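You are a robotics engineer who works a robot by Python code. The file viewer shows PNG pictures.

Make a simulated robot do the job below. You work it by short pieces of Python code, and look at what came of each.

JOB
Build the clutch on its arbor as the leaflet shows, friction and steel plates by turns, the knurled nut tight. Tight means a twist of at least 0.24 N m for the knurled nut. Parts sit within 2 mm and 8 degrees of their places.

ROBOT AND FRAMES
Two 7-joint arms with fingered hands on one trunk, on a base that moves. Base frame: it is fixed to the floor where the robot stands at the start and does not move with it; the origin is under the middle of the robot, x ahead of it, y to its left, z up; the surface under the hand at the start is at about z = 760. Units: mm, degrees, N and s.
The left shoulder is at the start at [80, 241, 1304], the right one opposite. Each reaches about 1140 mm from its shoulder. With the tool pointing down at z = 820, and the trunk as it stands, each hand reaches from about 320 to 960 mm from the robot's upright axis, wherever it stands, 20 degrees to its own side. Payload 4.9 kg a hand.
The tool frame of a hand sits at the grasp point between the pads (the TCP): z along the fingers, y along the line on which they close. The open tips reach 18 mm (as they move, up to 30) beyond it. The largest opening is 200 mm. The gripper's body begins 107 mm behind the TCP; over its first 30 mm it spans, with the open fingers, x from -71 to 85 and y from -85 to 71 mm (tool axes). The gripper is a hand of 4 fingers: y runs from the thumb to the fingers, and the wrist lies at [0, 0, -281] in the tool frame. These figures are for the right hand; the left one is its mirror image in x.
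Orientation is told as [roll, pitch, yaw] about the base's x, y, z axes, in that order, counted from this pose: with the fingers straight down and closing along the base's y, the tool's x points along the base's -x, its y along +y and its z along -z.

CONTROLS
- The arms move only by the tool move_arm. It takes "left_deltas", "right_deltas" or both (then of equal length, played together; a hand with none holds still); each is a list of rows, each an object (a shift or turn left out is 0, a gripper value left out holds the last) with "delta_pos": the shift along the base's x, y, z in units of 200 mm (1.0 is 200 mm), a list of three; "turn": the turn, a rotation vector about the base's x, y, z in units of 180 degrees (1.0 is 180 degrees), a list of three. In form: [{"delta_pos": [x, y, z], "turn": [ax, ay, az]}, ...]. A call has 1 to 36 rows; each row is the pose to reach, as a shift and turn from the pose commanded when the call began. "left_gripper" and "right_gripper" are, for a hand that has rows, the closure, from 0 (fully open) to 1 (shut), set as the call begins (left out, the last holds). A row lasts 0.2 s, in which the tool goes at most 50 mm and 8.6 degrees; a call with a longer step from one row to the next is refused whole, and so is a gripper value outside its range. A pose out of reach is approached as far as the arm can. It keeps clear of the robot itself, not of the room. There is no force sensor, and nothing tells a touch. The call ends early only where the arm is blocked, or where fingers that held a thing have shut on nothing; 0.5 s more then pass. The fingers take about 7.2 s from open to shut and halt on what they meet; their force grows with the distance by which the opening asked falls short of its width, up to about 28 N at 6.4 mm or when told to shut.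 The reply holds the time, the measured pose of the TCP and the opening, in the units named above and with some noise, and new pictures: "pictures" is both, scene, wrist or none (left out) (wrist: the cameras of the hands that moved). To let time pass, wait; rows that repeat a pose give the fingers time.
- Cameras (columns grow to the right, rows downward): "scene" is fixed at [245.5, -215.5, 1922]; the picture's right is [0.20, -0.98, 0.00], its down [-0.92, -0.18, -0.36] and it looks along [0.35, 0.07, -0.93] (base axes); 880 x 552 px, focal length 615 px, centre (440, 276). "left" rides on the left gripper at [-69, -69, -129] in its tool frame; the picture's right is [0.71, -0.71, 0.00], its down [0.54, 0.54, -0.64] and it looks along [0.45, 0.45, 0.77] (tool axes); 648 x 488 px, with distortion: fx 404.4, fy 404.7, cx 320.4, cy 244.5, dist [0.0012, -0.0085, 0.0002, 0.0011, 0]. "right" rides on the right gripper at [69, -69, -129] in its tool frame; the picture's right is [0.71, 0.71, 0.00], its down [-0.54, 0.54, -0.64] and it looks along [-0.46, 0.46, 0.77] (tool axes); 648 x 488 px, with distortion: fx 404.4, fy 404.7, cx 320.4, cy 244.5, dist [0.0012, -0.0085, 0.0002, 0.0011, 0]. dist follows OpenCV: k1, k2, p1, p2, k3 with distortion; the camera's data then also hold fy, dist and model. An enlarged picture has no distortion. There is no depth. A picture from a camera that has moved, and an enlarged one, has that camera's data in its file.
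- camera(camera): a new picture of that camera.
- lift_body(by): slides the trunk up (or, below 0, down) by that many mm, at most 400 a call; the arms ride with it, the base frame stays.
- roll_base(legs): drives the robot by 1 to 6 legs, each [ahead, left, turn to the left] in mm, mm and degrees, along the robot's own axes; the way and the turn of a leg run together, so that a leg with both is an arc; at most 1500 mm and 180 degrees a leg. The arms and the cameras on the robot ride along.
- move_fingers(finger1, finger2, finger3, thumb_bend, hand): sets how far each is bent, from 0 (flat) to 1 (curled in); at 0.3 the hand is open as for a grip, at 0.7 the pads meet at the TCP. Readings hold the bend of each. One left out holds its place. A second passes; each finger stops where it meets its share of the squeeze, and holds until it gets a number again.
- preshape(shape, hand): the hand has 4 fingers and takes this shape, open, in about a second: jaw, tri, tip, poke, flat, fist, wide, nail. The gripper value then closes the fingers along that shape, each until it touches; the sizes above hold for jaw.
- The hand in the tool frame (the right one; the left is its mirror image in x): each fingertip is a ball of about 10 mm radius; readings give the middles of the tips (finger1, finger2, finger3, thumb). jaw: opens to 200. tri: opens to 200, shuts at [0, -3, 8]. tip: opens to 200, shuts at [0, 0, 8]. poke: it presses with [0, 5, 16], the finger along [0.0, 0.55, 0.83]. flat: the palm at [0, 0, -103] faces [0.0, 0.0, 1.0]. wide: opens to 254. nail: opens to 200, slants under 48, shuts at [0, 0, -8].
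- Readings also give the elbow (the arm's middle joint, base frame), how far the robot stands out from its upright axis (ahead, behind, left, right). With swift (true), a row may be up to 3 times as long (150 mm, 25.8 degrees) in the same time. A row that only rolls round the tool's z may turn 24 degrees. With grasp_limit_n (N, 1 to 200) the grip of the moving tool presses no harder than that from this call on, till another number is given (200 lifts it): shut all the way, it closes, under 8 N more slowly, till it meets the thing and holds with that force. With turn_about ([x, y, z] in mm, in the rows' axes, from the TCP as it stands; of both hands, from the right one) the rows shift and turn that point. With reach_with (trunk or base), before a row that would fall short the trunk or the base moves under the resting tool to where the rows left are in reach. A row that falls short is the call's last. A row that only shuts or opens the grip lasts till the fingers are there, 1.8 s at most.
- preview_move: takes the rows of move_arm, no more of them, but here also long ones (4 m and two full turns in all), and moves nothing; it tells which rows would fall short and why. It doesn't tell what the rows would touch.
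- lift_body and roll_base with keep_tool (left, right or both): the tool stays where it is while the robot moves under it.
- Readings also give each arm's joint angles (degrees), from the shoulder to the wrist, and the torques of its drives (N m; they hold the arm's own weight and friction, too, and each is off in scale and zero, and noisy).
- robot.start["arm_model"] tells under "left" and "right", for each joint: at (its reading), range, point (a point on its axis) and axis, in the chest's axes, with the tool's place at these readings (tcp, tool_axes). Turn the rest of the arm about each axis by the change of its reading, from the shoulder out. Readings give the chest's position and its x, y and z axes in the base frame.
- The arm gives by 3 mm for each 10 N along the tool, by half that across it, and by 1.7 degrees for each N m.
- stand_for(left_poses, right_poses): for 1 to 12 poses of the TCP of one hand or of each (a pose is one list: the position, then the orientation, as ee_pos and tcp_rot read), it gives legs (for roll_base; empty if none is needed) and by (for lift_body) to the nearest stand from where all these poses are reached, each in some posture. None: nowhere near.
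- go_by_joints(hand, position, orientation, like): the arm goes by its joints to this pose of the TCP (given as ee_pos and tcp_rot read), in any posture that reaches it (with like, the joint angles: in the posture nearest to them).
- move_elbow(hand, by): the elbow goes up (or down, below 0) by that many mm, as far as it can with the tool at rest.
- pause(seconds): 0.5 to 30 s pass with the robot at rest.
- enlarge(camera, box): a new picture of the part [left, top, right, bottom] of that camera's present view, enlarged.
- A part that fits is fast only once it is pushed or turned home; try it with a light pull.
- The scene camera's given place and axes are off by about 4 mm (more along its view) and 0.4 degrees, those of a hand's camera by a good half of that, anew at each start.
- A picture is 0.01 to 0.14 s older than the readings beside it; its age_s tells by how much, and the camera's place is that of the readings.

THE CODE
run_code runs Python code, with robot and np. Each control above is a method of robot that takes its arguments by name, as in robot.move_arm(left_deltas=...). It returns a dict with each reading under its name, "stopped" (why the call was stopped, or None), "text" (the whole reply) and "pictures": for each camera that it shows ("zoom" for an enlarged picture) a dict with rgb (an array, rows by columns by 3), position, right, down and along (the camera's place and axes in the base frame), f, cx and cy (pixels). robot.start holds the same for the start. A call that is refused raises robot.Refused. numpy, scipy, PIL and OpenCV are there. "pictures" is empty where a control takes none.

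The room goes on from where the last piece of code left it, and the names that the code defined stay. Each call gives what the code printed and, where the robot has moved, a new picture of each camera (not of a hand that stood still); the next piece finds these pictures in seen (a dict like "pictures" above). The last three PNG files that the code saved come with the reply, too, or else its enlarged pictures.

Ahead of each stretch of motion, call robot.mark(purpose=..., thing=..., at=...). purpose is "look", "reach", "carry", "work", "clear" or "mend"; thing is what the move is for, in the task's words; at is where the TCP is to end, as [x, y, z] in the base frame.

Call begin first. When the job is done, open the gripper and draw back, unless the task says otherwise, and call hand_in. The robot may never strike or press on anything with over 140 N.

Request:
begin()

```text
The code runs in /workdir/runs/start0.
time_s: 0.0
left_ee_pos: [707.9, 350.6, 1092.2]
left_tcp_rot: [0.1, 0.1, 0.0]
left_finger_gap: 199.7
left_shape: jaw
left_bend: [0.3, 0.3, 0.3, 0.3]
left_fingertips: [[-109.7, 0.3, 8.4], [0.0, 110.0, 7.7], [109.4, -0.1, 7.8], [0.6, -110.1, 8.4]]
left_joint angles: [51.2, 75.2, -65.3, 96.5, 76.6, -115.4, 129.0]
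left_joint torques: [-2.13, 30.82, 12.56, 5.29, -0.07, 0.08, 0.04]
left_elbow: [380.4, 559.1, 1206.3]
right_ee_pos: [607.9, -631.3, 1119.7]
right_tcp_rot: [0.0, 0.2, 0.0]
right_finger_gap: 199.8
right_shape: jaw
right_bend: [0.3, 0.3, 0.3, 0.3]
right_fingertips: [[108.7, -0.5, 7.6], [-0.9, 108.9, 8.1], [-108.7, -0.3, 8.5], [0.4, -110.2, 8.2]]
right_joint angles: [79.7, 89.5, -76.9, 91.9, -90.2, 103.0, 102.1]
right_joint torques: [0.69, 40.01, 18.67, -2.85, 0.47, -0.02, 0.57]
right_elbow: [200.1, -672.9, 1309.8]
trunk travel left (down, up): [-322.0, 518.0]
robot x, y, heading: [0.5, 0.4, -0.1]
stands out: [827.0, 300.0, 649.0, 752.0]
chest position: [5.9, -0.8, 1304.3]
chest axes: [[1.0, 0.0, -0.0043], [0.0, 1.0, 0.0009], [0.0043, -0.0009, 1.0]]
at 0 s; pictures: scene, right, left
```

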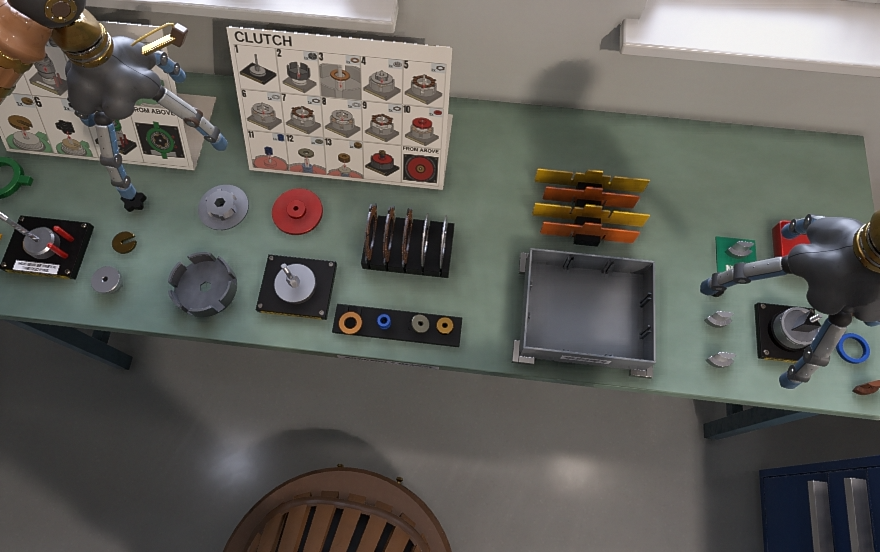

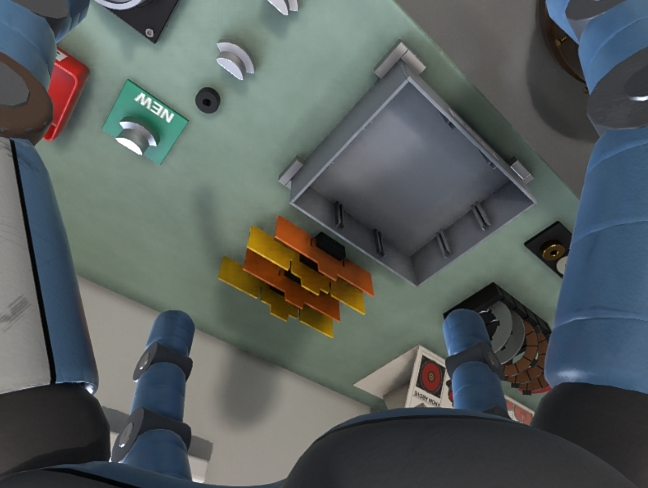

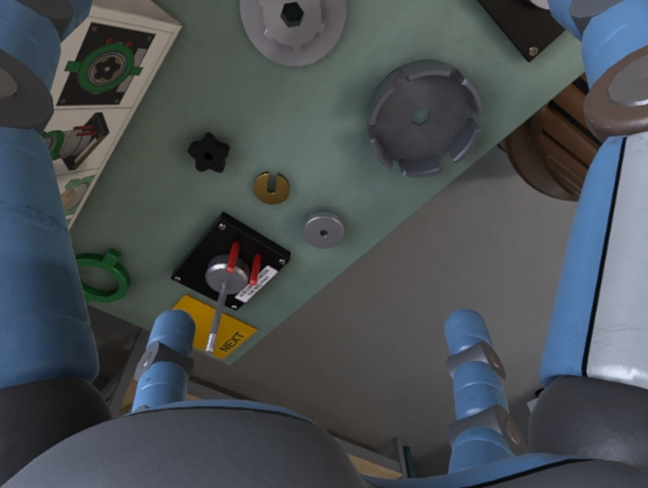

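```python
from PIL import Image
import os
def save(p,name):
    Image.fromarray(p['rgb']).save(name)
def zoom(cam,box,name=None):
    r=robot.enlarge(camera=cam,box=box)
    p=r['pictures']['zoom']
    if name: save(p,name)
    return p
z1=zoom('scene',[220,20,460,195],'z1.png')
print(z1['rgb'].shape,{k:v for k,v in z1.items() if k!='rgb'})
z2=zoom('scene',[155,170,345,330],'z2.png')
z3=zoom('scene',[320,190,480,355],'z3.png')
print(robot.start.keys())
print(robot.start['arm_model'])
```

```text
(552, 880, 3) {'position': array([ 245.5, -215.5, 1922. ]), 'right': array([ 0.1952, -0.9808,  0.    ]), 'down': array([-0.9169, -0.1825, -0.3551]), 'along': array([ 0.3482,  0.0693, -0.9348]), 'f': 1938.7, 'cx': 755.4, 'cy': 807.5, 'age_s': 0.067}
dict_keys(['stopped', 'text', 'time_s', 'left_ee_pos', 'left_tcp_rot', 'left_finger_gap', 'left_shape', 'left_bend', 'left_fingertips', 'left_joint angles', 'left_joint torques', 'left_elbow', 'right_ee_pos', 'right_tcp_rot', 'right_finger_gap', 'right_shape', 'right_bend', 'right_fingertips', 'right_joint angles', 'right_joint torques', 'right_elbow', 'trunk travel left (down, up)', 'robot x, y, heading', 'stands out', 'chest position', 'chest axes', 'pictures', 'arm_model'])
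{'left': {'at': [51.18, 75.23, -65.27, 96.49, 76.57, -115.38, 128.96], 'range': [[-107.0, 107.0], [-66.0, 124.0], [-147.0, 147.0], [2.0, 147.0], [-164.0, 164.0], [-115.0, 115.0], [-172.0, 172.0]], 'point': [[73.9, 242.3, 110.6], [74.4, 242.2, 0.2], [155.9, 343.2, -33.7], [377.9, 558.9, -96.0], [498.9, 512.6, -47.1], [695.2, 353.2, 74.8], [695.7, 353.1, 4.8]], 'axis': [[-0.0043, 0.0009, 1.0], [0.7792, -0.6268, 0.0039], [-0.6072, -0.7532, 0.253], [0.1847, -0.4435, -0.8771], [-0.6993, 0.5678, -0.4343], [-0.6288, -0.7775, -0.0041], [-0.0075, 0.0008, 1.0]], 'slides': [False, False, False, False, False, False, False], 'tcp': [697.3, 353.0, -205.9], 'tool_axes': [[-1.0, 0.0, -0.0075], [0.0, 1.0, -0.0008], [0.0075, -0.0008, -1.0]]}, 'right': {'at': [79.73, 89.46, -76.86, 91.86, -90.17, 102.97, 102.07], 'range': [[-107.0, 107.0], [-66.0, 124.0], [-147.0, 147.0], [2.0, 147.0], [-164.0, 164.0], [-115.0, 115.0], [-172.0, 172.0]], 'point': [[73.9, -239.6, 111.0], [74.4, -239.7, 0.7], [98.3, -371.7, -0.3], [193.8, -672.6, 6.8], [328.2, -686.2, 37.4], [595.2, -629.0, 102.3], [595.7, -629.1, 32.3]], 'axis': [[0.0043, -0.0009, -1.0], [-0.984, -0.1783, -0.004], [0.1784, -0.9839, -0.0077], [-0.2262, -0.0486, 0.9729], [0.9513, 0.2037, 0.2313], [-0.2087, 0.978, -0.0027], [0.0075, -0.0011, -1.0]], 'slides': [False, False, False, False, False, False, False], 'tcp': [597.3, -629.3, -178.4], 'tool_axes': [[-1.0, 0.0003, -0.0075], [0.0003, 1.0, -0.0011], [0.0075, -0.0011, -1.0]]}}
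at 0 s; pictures: z1.png, z2.png, z3.png
```

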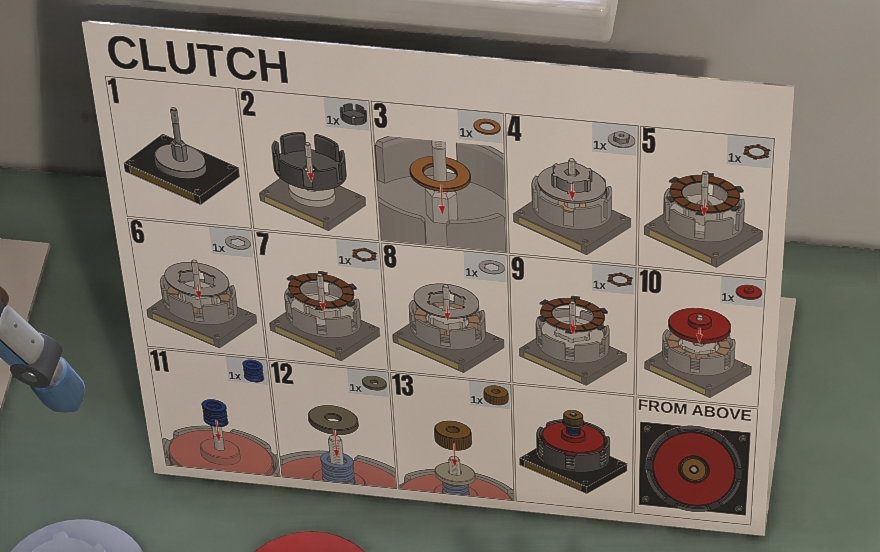

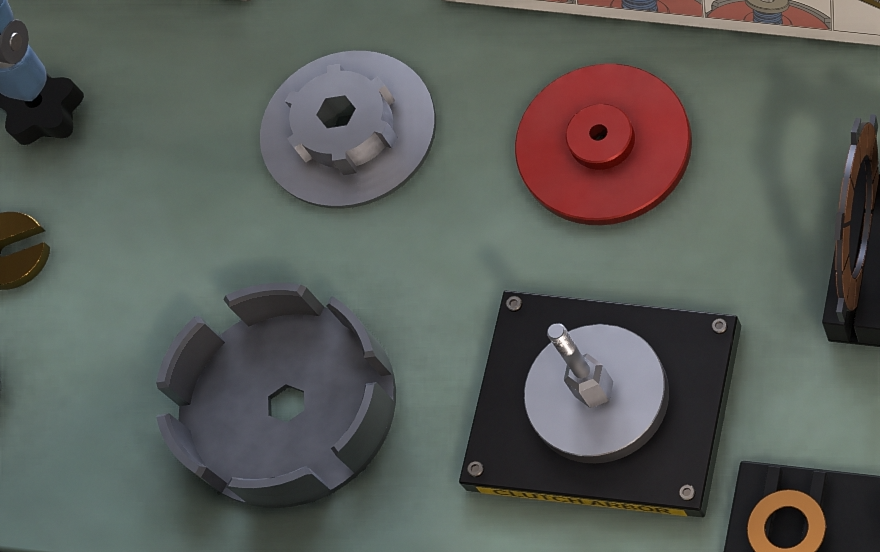

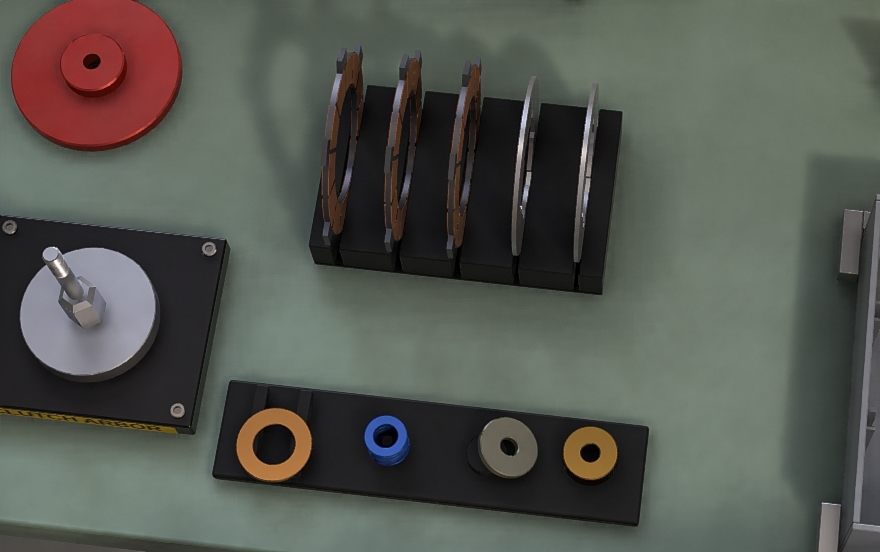

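```python
z=zoom('scene',[230,40,370,128],'a1.png')
z=zoom('scene',[320,50,460,138],'a2.png')
z=zoom('scene',[235,100,375,188],'a3.png')
print(z['f'])
```

```text
3855.3
at 0 s; pictures: a1.png, a2.png, a3.png
```

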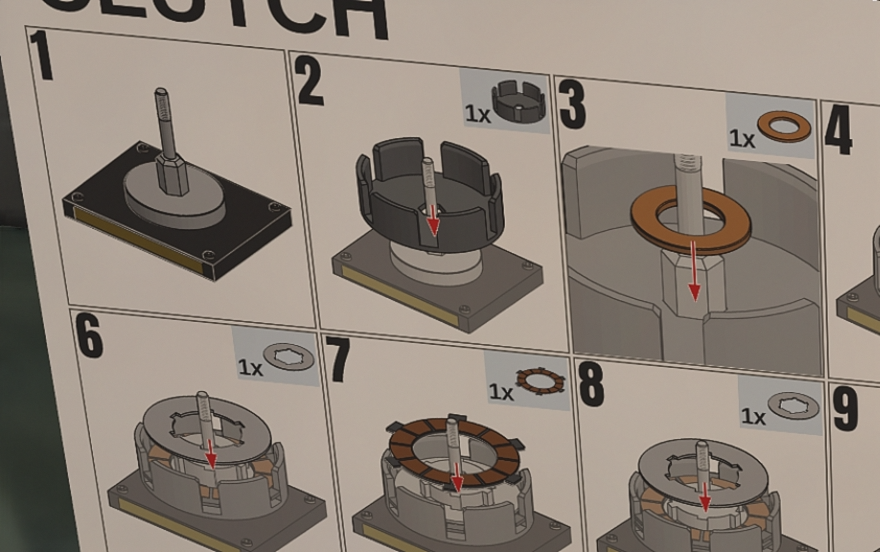

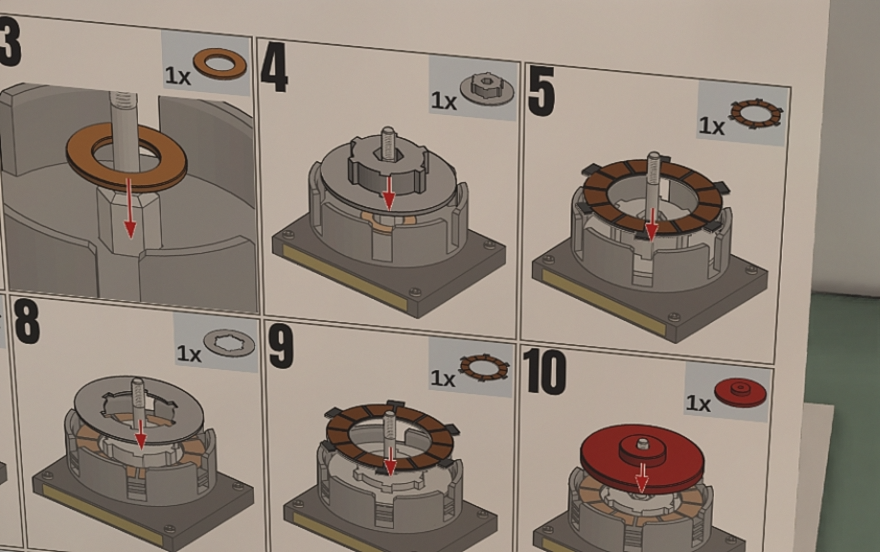

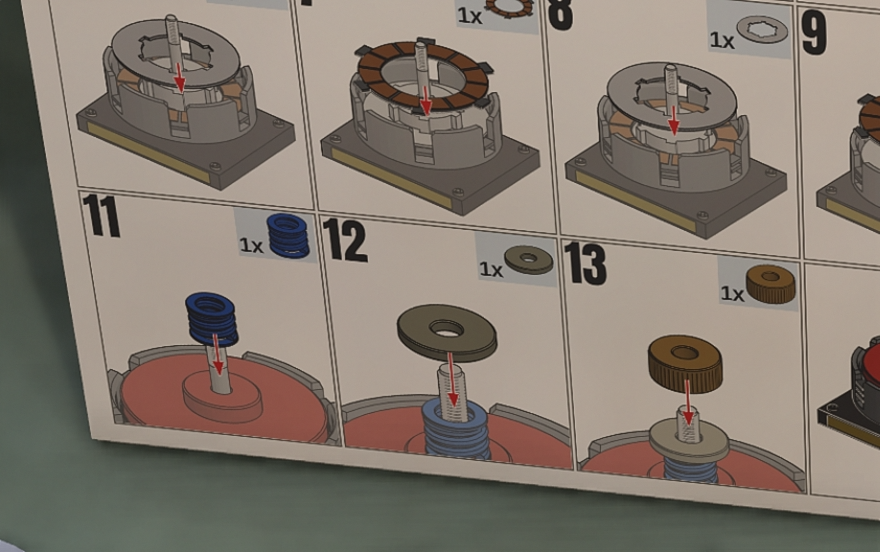

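```python
z=zoom('scene',[320,105,460,193],'a4.png')
z=zoom('scene',[325,280,471,372],'a5.png')
z=zoom('scene',[335,195,481,287],'a6.png')
```

```text
at 0 s; pictures: a4.png, a5.png, a6.png
```

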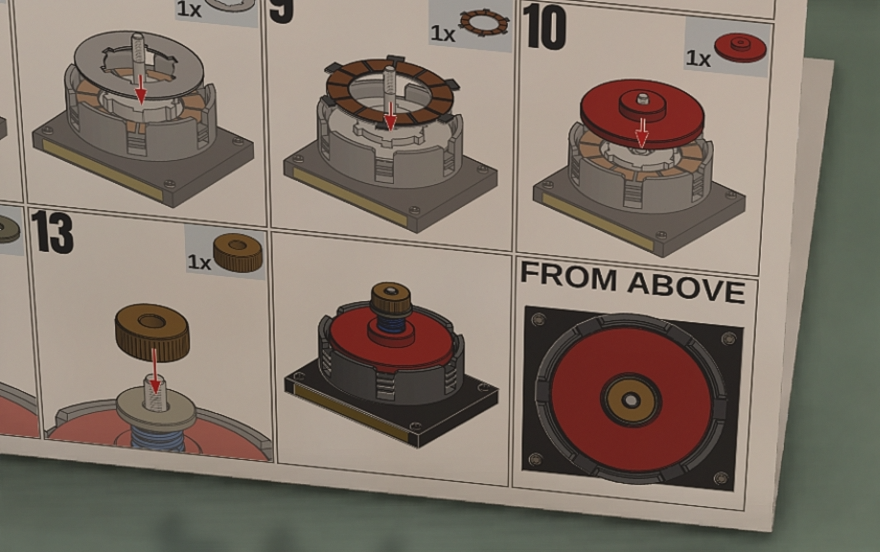

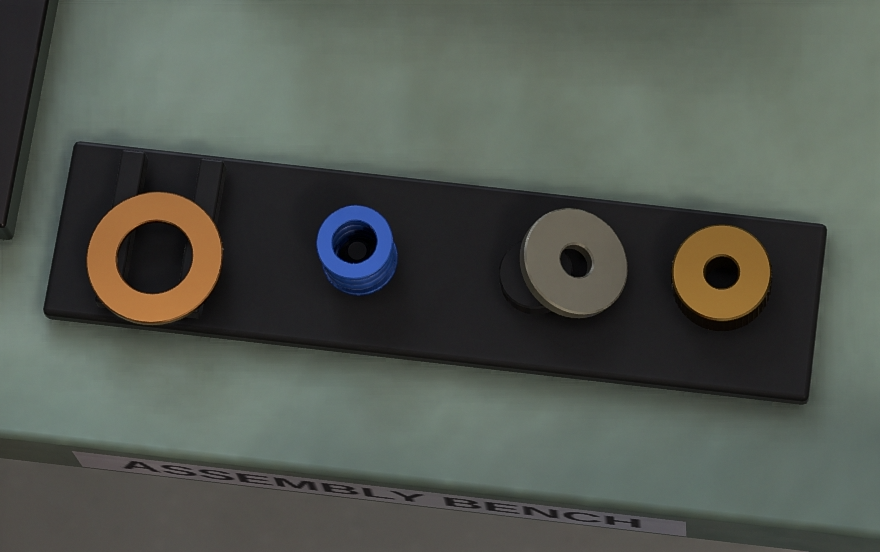

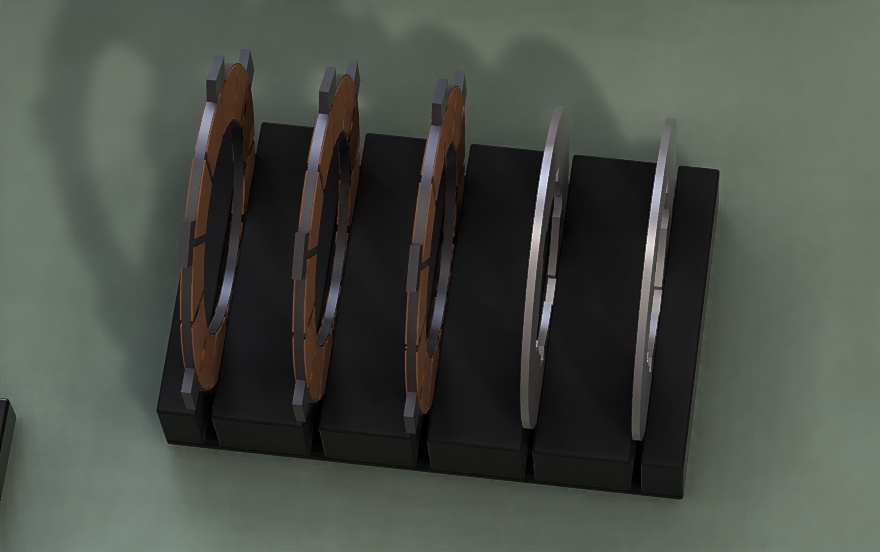

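```python
zl1=zoom('left',[345,30,515,200],'l1.png')
zl2=zoom('left',[215,0,375,120],'l2.png')
zr1=zoom('right',[440,215,640,405],'r1.png')
for p in (zl1,zl2,zr1): print(p['rgb'].shape,{k:v for k,v in p.items() if k!='rgb'})
for c,p in robot.start['pictures'].items(): print(c,{k:v for k,v in p.items() if k!='rgb'})
```

```text
(488, 648, 3) {'position': array([ 776.3,  280.7, 1220.3]), 'right': array([-0.7076, -0.7066, -0.0015]), 'down': array([-0.5412,  0.5406,  0.6442]), 'along': array([-0.4543,  0.4566, -0.765 ]), 'f': 1159.0, 'cx': 10.0, 'cy': 614.8, 'age_s': 0.026}
(488, 648, 3) {'position': array([ 776.3,  280.7, 1220.3]), 'right': array([-0.7076, -0.7066, -0.0015]), 'down': array([-0.5412,  0.5406,  0.6442]), 'along': array([-0.4543,  0.4566, -0.765 ]), 'f': 1634.0, 'cx': 427.4, 'cy': 989.7, 'age_s': 0.026}
(488, 648, 3) {'position': array([ 537.8, -701.1, 1248.2]), 'right': array([-0.7063,  0.7079,  0.0009]), 'down': array([0.5425, 0.5404, 0.6431]), 'along': array([ 0.4548,  0.4548, -0.7657]), 'f': 1036.2, 'cx': -200.4, 'cy': 75.7, 'age_s': 0.03}
scene {'position': array([ 245.5, -215.5, 1922. ]), 'right': array([ 0.1952, -0.9808,  0.    ]), 'down': array([-0.9169, -0.1825, -0.3551]), 'along': array([ 0.3482,  0.0693, -0.9348]), 'f': 614.6, 'cx': 440.0, 'cy': 276.0, 'age_s': 0.067}
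right {'position': array([ 537.8, -701.1, 1248.2]), 'right': array([-0.7063,  0.7079,  0.0009]), 'down': array([0.5425, 0.5404, 0.6431]), 'along': array([ 0.4548,  0.4548, -0.7657]), 'f': 404.4, 'cx': 320.4, 'cy': 244.5, 'fy': 404.7, 'dist': array([ 0.0012, -0.0085,  0.0002,  0.0011,  0.    ]), 'model': 'radial', 'age_s': 0.03}
left {'position': array([ 776.3,  280.7, 1220.3]), 'right': array([-0.7076, -0.7066, -0.0015]), 'down': array([-0.5412,  0.5406,  0.6442]), 'along': array([-0.4543,  0.4566, -0.765 ]), 'f': 404.4, 'cx': 320.4, 'cy': 244.5, 'fy': 404.7, 'dist': array([ 0.0012, -0.0085,  0.0002,  0.0011,  0.    ]), 'model': 'radial', 'age_s': 0.026}
at 0 s; pictures: l1.png, l2.png, r1.png
```

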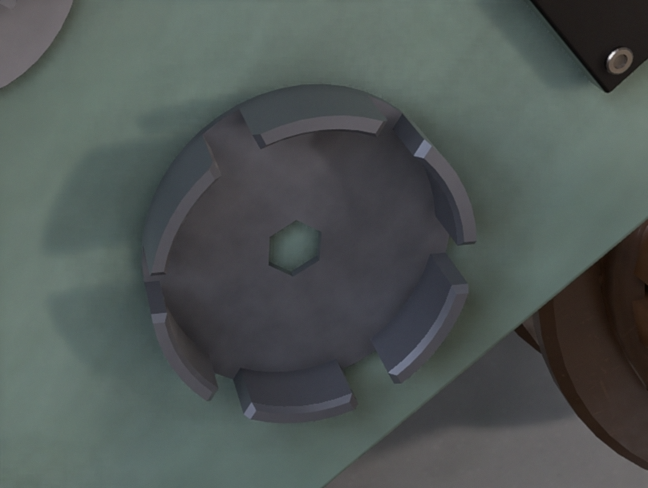

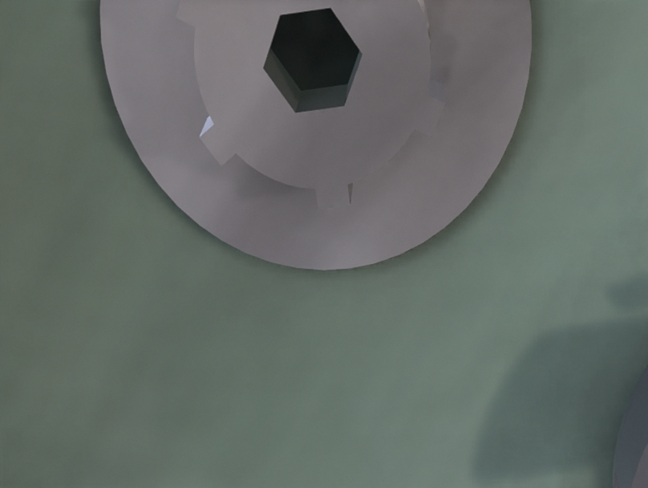

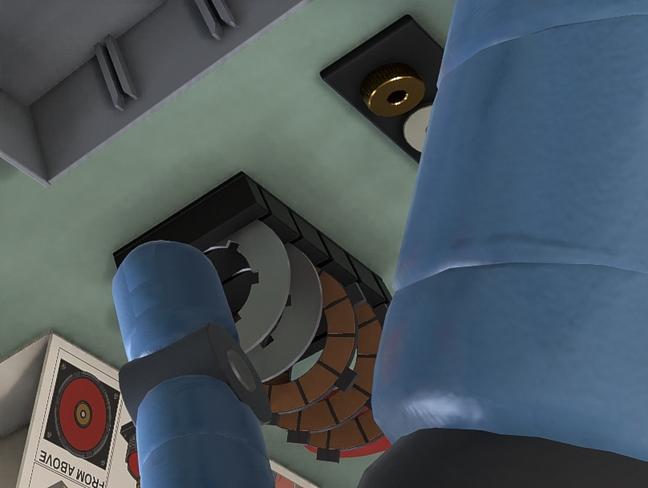

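```python
import cv2
from scipy.spatial.transform import Rotation as Rot
from scipy.optimize import least_squares
np.set_printoptions(precision=2,suppress=True,linewidth=160)
def ray(p,u,v):
    fx=p['f']; fy=p.get('fy',fx)
    x=(u-p['cx'])/fx; y=(v-p['cy'])/fy
    if 'dist' in p:
        K=np.array([[fx,0,p['cx']],[0,fy,p['cy']],[0,0,1.]])
        x,y=cv2.undistortPoints(np.array([[[u,v]]],float),K,np.array(p['dist'],float))[0,0]
    d=np.array(p['right'])*x+np.array(p['down'])*y+np.array(p['along'])
    return np.array(p['position'],float),d/np.linalg.norm(d)
def hit(p,u,v,z):
    o,d=ray(p,u,v); return o+d*(z-o[2])/d[2]
def proj(p,P):
    P=np.atleast_2d(np.array(P,float))-np.array(p['position'])
    x=P@p['right']; y=P@p['down']; z=P@p['along']
    x=x/z;y=y/z
    if 'dist' in p:
        k1,k2,p1,p2,k3=p['dist']; r2=x*x+y*y; rad=1+k1*r2+k2*r2*r2
        x,y=x*rad+2*p1*x*y+p2*(r2+2*x*x), y*rad+p1*(r2+2*y*y)+2*p2*x*y
    return np.c_[x*p['f']+p['cx'],y*p.get('fy',p['f'])+p['cy']]
def tri(*obs):
    A=np.zeros((3,3));b=np.zeros(3);R=[]
    for p,u,v in obs:
        o,d=ray(p,u,v); M=np.eye(3)-np.outer(d,d); A+=M;b+=M@o;R.append((o,M))
    X=np.linalg.solve(A,b)
    return X,[round(float(np.linalg.norm(M@(X-o))),2) for o,M in R]
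def zc(cam,u,v,w,name=None):
    W,H=(880,552) if cam=='scene' else (648,488)
    h=w*H/W
    return zoom(cam,[u-w/2,v-h/2,u+w/2,v+h/2],name)
sb=zc('scene',203,285,120,'sb.png')
sh=zc('scene',260,208,146,'sh.png')
sa=zc('scene',297,286,120,'sa.png')
print(sb['f'],sh['f'],sa['f'])
```

```text
4507.2 3703.8 4507.2
at 0 s; pictures: sb.png, sh.png, sa.png
```

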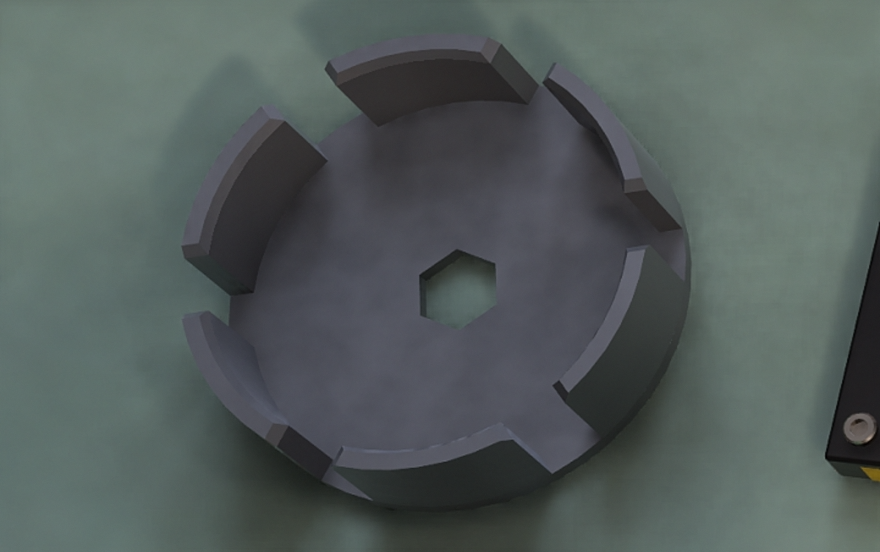

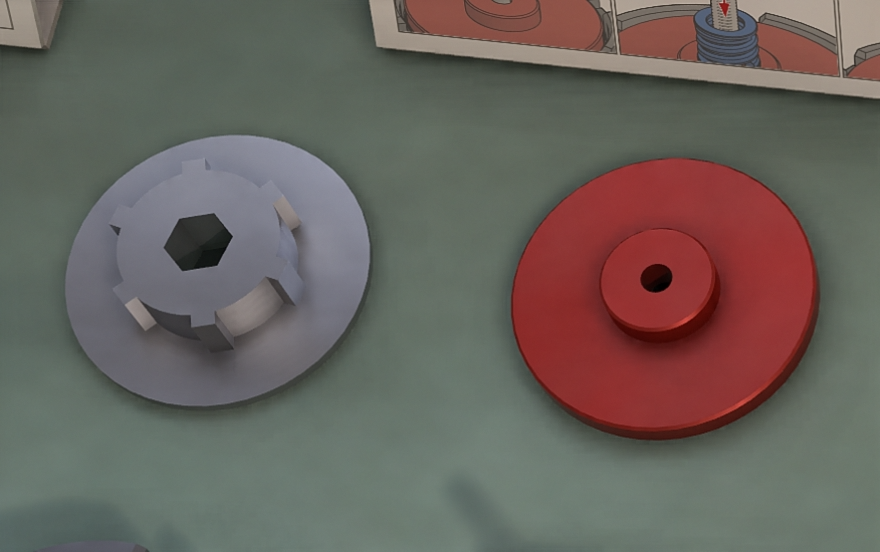

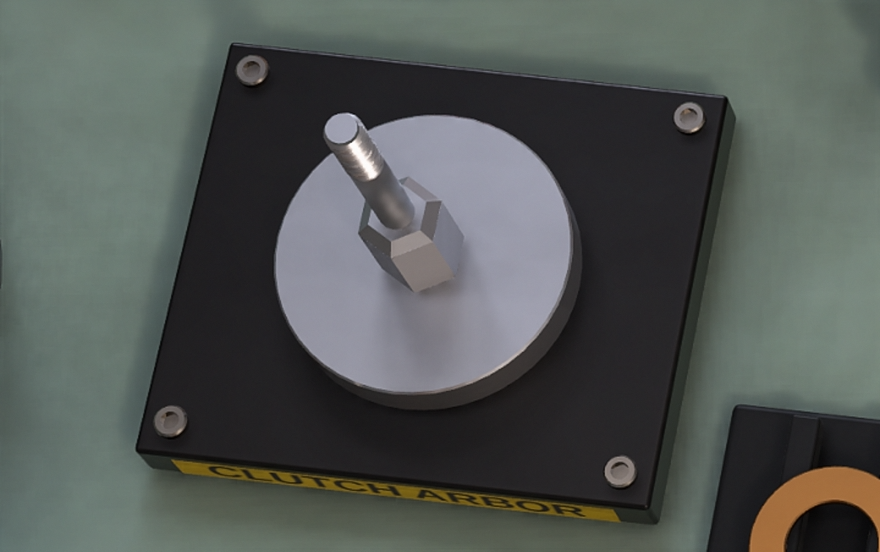

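```python
print('screw',tri((sa,170.5,421),(zl1,619.5,61)))
print('corner',tri((sa,137,451),(zl1,608,92)))
hs=[(457,249),(496,263.5),(496.5,305),(459,331),(420,316),(419,275)]
hl=[(297,220),(320,233),(319,261),(293,276),(269,263),(271,235)]
for a in hs: print(hit(sb,*a,765))
for a in hl: print(hit(zl1,*a,765))
print('hex centre',tri((sb,*np.mean(hs,0)),(zl1,*np.mean(hl,0))))
hs2=[(182,217),(215,213),(233,237),(216,266),(182,270),(164,246)]
hl2=[(281,14.5),(330,8.5),(362,53),(345,105),(296,112),(263,67)]
print('hub hex',tri((sh,*np.mean(hs2,0)),(zl2,*np.mean(hl2,0))))
for a in hs2: print(hit(sh,*a,785))
for a in hl2: print(hit(zl2,*a,785))
print('nut',tri((z3,590,453),(zr1,399,97)))
print('tray corner',tri((z3,649,426),(zr1,321,74)),tri((z3,638,521),(zr1,409,15)))
print('rack corner',tri((z3,602,293),(zr1,243,172)))
```

```text
screw (array([541.7 , 206.19, 773.22]), [2.94, 2.94])
corner (array([532.8 , 213.66, 769.87]), [2.86, 2.86])
[573.32 330.05 765.  ]
[571.37 318.2  765.  ]
[559.9  314.15 765.  ]
[550.74 321.71 765.  ]
[552.8  333.54 765.  ]
[564.07 337.74 765.  ]
[570.49 325.77 765.  ]
[559.61 322.39 765.  ]
[550.2  329.54 765.  ]
[552.45 340.87 765.  ]
[563.95 344.48 765.  ]
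[572.86 336.81 765.  ]
hex centre (array([561.86, 330.72, 761.65]), [3.25, 3.25])
hub hex (array([740.79, 354.46, 779.97]), [4.04, 4.04])
[748.28 356.87 785.  ]
[751.98 346.2  785.  ]
[744.31 337.17 785.  ]
[732.5  339.36 785.  ]
[728.75 350.31 785.  ]
[736.36 359.34 785.  ]
[750.58 355.41 785.  ]
[743.37 346.5  785.  ]
[731.88 347.85 785.  ]
[727.21 358.69 785.  ]
[734.49 368.1  785.  ]
[746.41 366.49 785.  ]
nut (array([ 572.6 , -159.91,  783.01]), [0.73, 0.73])
tray corner (array([ 599.98, -189.97,  764.72]), [0.02, 0.02]) (array([ 542.61, -194.2 ,  763.51]), [0.22, 0.22])
rack corner (array([ 676.88, -146.97,  764.23]), [0.15, 0.15])
at 0 s; pictures: none, as the robot has not moved
```

```python
for i in range(4):
    r=robot.camera(camera='left'); p=r['pictures']['left']
    print(r.get('time_s'),r.get('left_ee_pos'),r.get('left_tcp_rot'),p['position'],p['right']*100,p['along']*100)
print(r['text'])
def crop(p,box,s,name):
    im=Image.fromarray(p['rgb']).crop(box); im=im.resize((int(im.width*s),int(im.height*s)),Image.BICUBIC); im.save(name)
zb=zc('left',425,118,165,'zb.png')
im=zb['rgb'].astype(float); Image.fromarray(np.clip((im-30)*2.2,0,255).astype(np.uint8)).resize((1296,976),Image.BICUBIC).save('zb.png')
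```

```text
None None None [ 776.3  280.7 1220.3] [-70.76 -70.66  -0.15] [-45.43  45.66 -76.5 ]
None None None [ 776.3  280.7 1220.3] [-70.76 -70.66  -0.15] [-45.43  45.66 -76.5 ]
None None None [ 776.3  280.7 1220.3] [-70.76 -70.66  -0.15] [-45.43  45.66 -76.5 ]
None None None [ 776.3  280.7 1220.3] [-70.76 -70.66  -0.15] [-45.43  45.66 -76.5 ]
taken
at 0 s; pictures: zb.png
```

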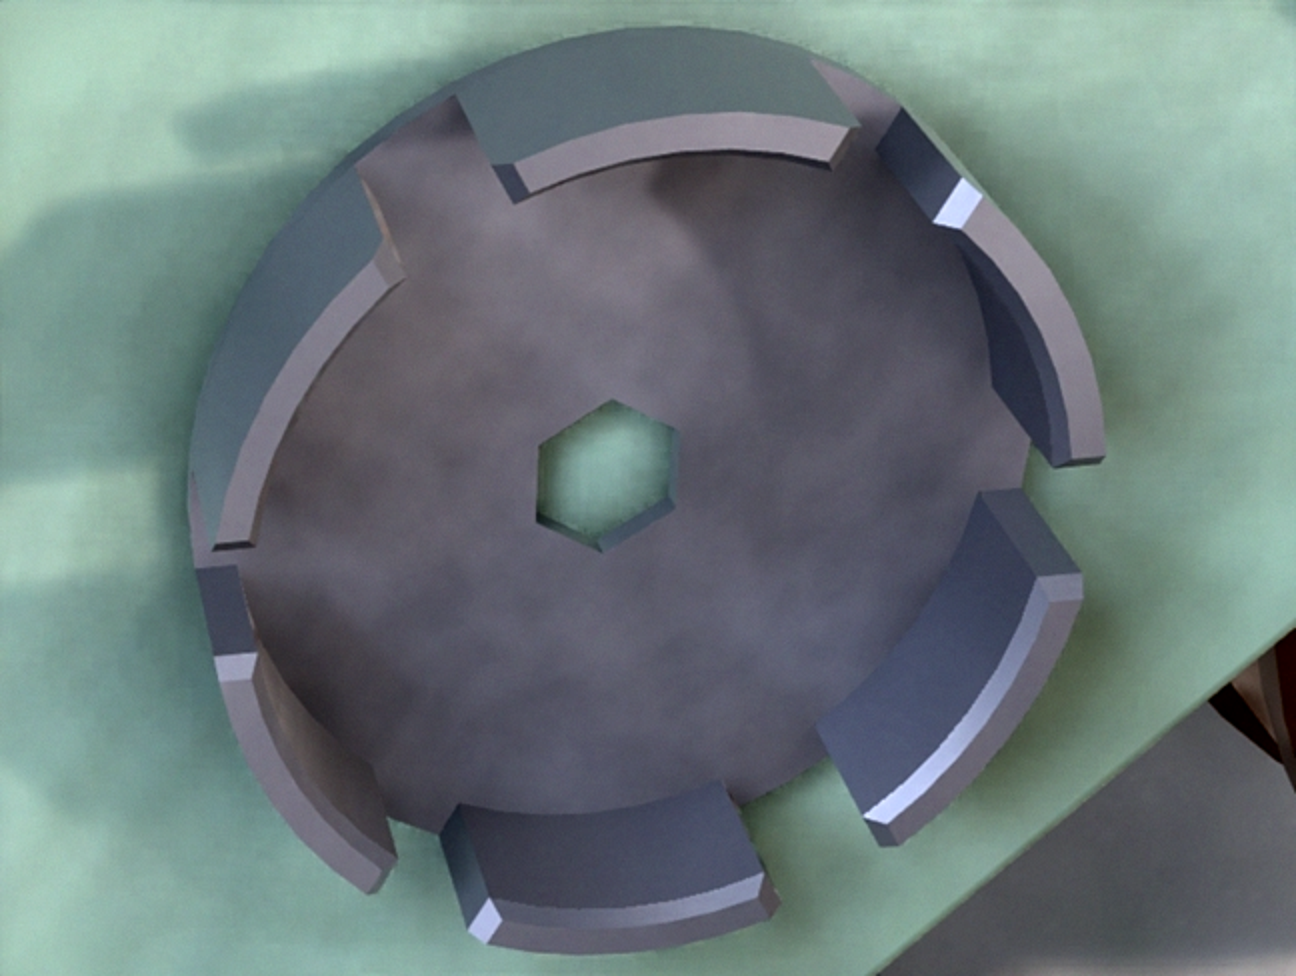

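```python
def fitc(P):
    P=np.array(P)[:,:2]; A=np.c_[2*P,np.ones(len(P))]; s=np.linalg.lstsq(A,(P**2).sum(1),rcond=None)[0]
    r=np.sqrt(s[2]+s[0]**2+s[1]**2); return s[:2],r,np.std(np.linalg.norm(P-s[:2],axis=1))
def H(p,pts,z,s=1): return np.array([hit(p,u/s,v/s,z) for u,v in pts])
def angs(P,c): return np.degrees(np.arctan2(P[:,1]-c[1],P[:,0]-c[0]))
fo=[(358,166),(457,96),(809,59),(903,108),(1023,488),(742,808),(441,835),(196,569),(192,472)]
fi=[(877,148),(979,492),(817,730),(724,781),(459,803),(373,768),(238,565),(993,385)]
co=[(491,166),(963,177),(1082,573),(469,930),(215,657),(860,126)]
to=[(513,163),(983,196),(1083,597),(487,944),(219,681),(849,128),(1104,456)]
hx=[(613,399),(679,429),(676,506),(603,552),(536,522),(539,445)]
for n,q in (('fo',fo),('fi',fi),('hx',hx)):
    P=H(zb,q,764,2); c,r,e=fitc(P); print(n,c,r,e,angs(P,c)%60)
for z in (788,792,796,800):
    for n,q in (('co',co),('to',to)):
        P=H(zb,q,z,2); c,r,e=fitc(P); print(z,n,c,r,e,angs(P,c)%60)
```

```text
fo [560.65 333.55] 61.77254057326012 0.11053730052433969 [58.04 43.44 58.11 43.62 43.68 43.77 58.39 58.18 44.04]
fi [560.49 333.58] 55.68949086443744 0.28375643520421817 [43.07 43.02 58.83 42.74 58.72 42.58 58.87 59.86]
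hx [561.06 333.54] 11.825053074474098 0.04092670523209385 [19.93 22.65 22.65 20.84 21.15 20.92]
788 co [557.93 334.13] 62.59646162379321 0.08810045596228666 [43.5  43.55 43.48 58.44 58.48 58.51]
788 to [556.57 334.61] 63.03356286210602 0.10709716230004712 [40.99 41.   41.37  0.93  0.73  0.52  0.6 ]
792 co [559.95 333.63] 62.01726697541113 0.08728527709610566 [43.5  43.55 43.48 58.44 58.48 58.51]
792 to [558.61 334.11] 62.45032378866587 0.1061062100696581 [40.99 41.   41.37  0.93  0.73  0.52  0.6 ]
796 co [561.97 333.14] 61.43807232703358 0.08647009822993783 [43.5  43.55 43.48 58.44 58.48 58.51]
796 to [560.64 333.62] 61.86708471522665 0.10511525783924494 [40.99 41.   41.37  0.93  0.73  0.52  0.6 ]
800 co [563.99 332.64] 60.858877678648376 0.08565491936374434 [43.5  43.55 43.48 58.44 58.48 58.51]
800 to [562.67 333.12] 61.283845641785895 0.10412430560883384 [40.99 41.   41.37  0.93  0.73  0.52  0.6 ]
at 0 s; pictures: none, as the robot has not moved
```

```python
from scipy import ndimage as ndi
from PIL import ImageDraw
def circ(c,r,z,a0=0,a1=360,n=72):
    a=np.radians(np.linspace(a0,a1,n)); return np.c_[c[0]+r*np.cos(a),c[1]+r*np.sin(a),np.full(n,float(z))]
def seg(A,B,n=10,m=0.12):
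    t=np.linspace(m,1-m,n)[:,None]; return np.array(A,float)*(1-t)+np.array(B,float)*t
def pol(c,r,a,z): return np.array([c[0]+r*np.cos(np.radians(a)),c[1]+r*np.sin(np.radians(a)),z])
def hexe(c,r,a,z,ks=range(6)): return [seg(pol(c,r,a+60*k,z),pol(c,r,a+60*k+60,z)) for k in ks]
def find_edges(p,curves,w,sig=1.0,thr=1.5):
    key='_g%g'%sig
    if key not in p: p[key]=ndi.gaussian_filter(np.sqrt(p['rgb'].astype(float))*16,(sig,sig,0))
    im=p[key]; Hh,W=im.shape[:2]; out=[]
    for C in curves:
        uv=proj(p,C); t=np.gradient(uv,axis=0); t/=np.linalg.norm(t,axis=1)[:,None]+1e-9; n=np.c_[-t[:,1],t[:,0]]
        s=np.arange(-w-1,w+1.01,0.25); S=uv[:,None,:]+n[:,None,:]*s[None,:,None]
        v=0
        for o in (-1.5,0,1.5):
            Q=S+o*t[:,None,:]
            v=v+np.stack([ndi.map_coordinates(im[...,k],[Q[...,1],Q[...,0]],order=1,mode='nearest') for k in range(3)],-1)/3
        g=np.linalg.norm(ndi.gaussian_filter1d(v,2,axis=1,order=1),axis=2)*4
        g[:,:4]=0;g[:,-4:]=0
        i=(g*np.exp(-0.5*(s/(w*1.2))**2)).argmax(1); gm=g[np.arange(len(i)),i]
        ok=(gm>thr)&(i>4)&(i<len(s)-5)&(uv[:,0]>3)&(uv[:,0]<W-4)&(uv[:,1]>3)&(uv[:,1]<Hh-4)
        out.append((uv+n*s[i][:,None],n,ok))
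    return out
def efit(views,x0,ws=(8,4,2.5),prior=None,verbose=True,thr=1.5):
    # views: list of (picture, fn(x)->list of curves)
    x=np.array(x0,float)
    for w in ws:
        E=[find_edges(p,fn(x),w,thr=thr) for p,fn in views]
        def res(x):
            R=[]
            for (p,fn),e in zip(views,E):
                for C,(q,n,ok) in zip(fn(x),e): R.append((((proj(p,C)-q)*n).sum(1))[ok])
            if prior is not None: R.append(np.atleast_1d(prior(x)))
            return np.concatenate(R)
        s=least_squares(res,x,loss='cauchy',f_scale=max(0.5,w/5)); x=s.x
    r=res(x)
    if verbose:
        try: sd=np.sqrt(np.diag(np.linalg.inv(s.jac.T@s.jac)))*max(0.3,1.48*np.median(abs(r)))
        except Exception: sd=None
        print('fit',x,'n',len(r),'med',round(float(np.median(abs(r))),2),'sd',sd)
    return x
def show(p,curves,name,s=2,gain=1.0,pts=None,box=None,gamma=1.0):
    a=np.clip(255*(p['rgb']/255.)**gamma*gain,0,255).astype(np.uint8)
    im=Image.fromarray(a); im=im.resize((int(im.width*s),int(im.height*s)),Image.BICUBIC); d=ImageDraw.Draw(im)
    for C in curves:
        for u,v in (proj(p,C)+0.5)*s: d.ellipse([u-1,v-1,u+1,v+1],fill=(0,255,0))
    if box: im=im.crop([int(b*s) for b in box])
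    im.save(name)
# arbor
disc=[(275,262),(320,163),(440,115),(545,165),(572,240),(520,355),(410,393),(310,350)]
P=H(sa,disc,784); c,r,e=fitc(P); print('disc',c,r,e)
xa=efit([(sa,lambda x:[circ(x[:2],x[2],784,70,390)])],[*c,r])
for z in range(840,880,5): print(z,hit(sa,342,129,z))
for z in range(800,825,3): print(z,hit(sa,400,220,z))
ah=[(409,177),(442,201),(433,243),(392,262),(359,238),(367,197)]
P=H(sa,ah,809); c,r,e=fitc(P); print('hex',c,r,e,angs(P,c)%60)
for z in (768,770,772,774): print('disc bottom',z,np.linalg.norm(H(sa,[(582,260),(530,370),(425,409)],z)[:,:2]-xa[:2],axis=1))
print(hit(sa,650,508,772),[hit(sa,657,524,z) for z in (758,760,762)])
```

```text
disc [599.41 146.83] 39.84446063679037 0.24675433530122248
fit [599.46 146.96  39.96] n 72 med 0.24 sd [0.02 0.02 0.02]
840 [610.67 159.32 840.  ]
845 [608.98 157.59 845.  ]
850 [607.29 155.85 850.  ]
855 [605.61 154.12 855.  ]
860 [603.92 152.39 860.  ]
865 [602.23 150.66 865.  ]
870 [600.55 148.93 870.  ]
875 [598.86 147.19 875.  ]
800 [602.09 150.65 800.  ]
803 [601.14 149.68 803.  ]
806 [600.19 148.7  806.  ]
809 [599.23 147.72 809.  ]
812 [598.28 146.74 812.  ]
815 [597.33 145.76 815.  ]
818 [596.37 144.78 818.  ]
821 [595.42 143.8  821.  ]
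824 [594.47 142.82 824.  ]
hex [599.44 147.64] 11.692737712742392 0.29996592002406985 [5.41 7.42 5.14 5.51 7.9  7.4 ]
disc bottom 768 [39.42 39.19 39.04]
disc bottom 770 [39.78 39.99 39.7 ]
disc bottom 772 [40.16 40.78 40.36]
disc bottom 774 [40.56 41.58 41.03]
[545.06  71.68 772.  ] [array([544.73,  72.16, 758.  ]), array([544.22,  71.67, 760.  ]), array([543.7 ,  71.17, 762.  ])]
at 0 s; pictures: none, as the robot has not moved
```

```python
rr=zc('right',505,340,150); show(rr,[],'rr.png',gamma=0.6)
rt=zc('right',550,250,80); show(rt,[],'rt.png',gamma=0.6,s=1.5)
st=zc('scene',398,326,146); show(st,[],'st.png',gamma=0.5,s=1.5)
sr=zc('scene',408,241,146)
```

```text
at 0 s; pictures: rr.png, rt.png, st.png
```

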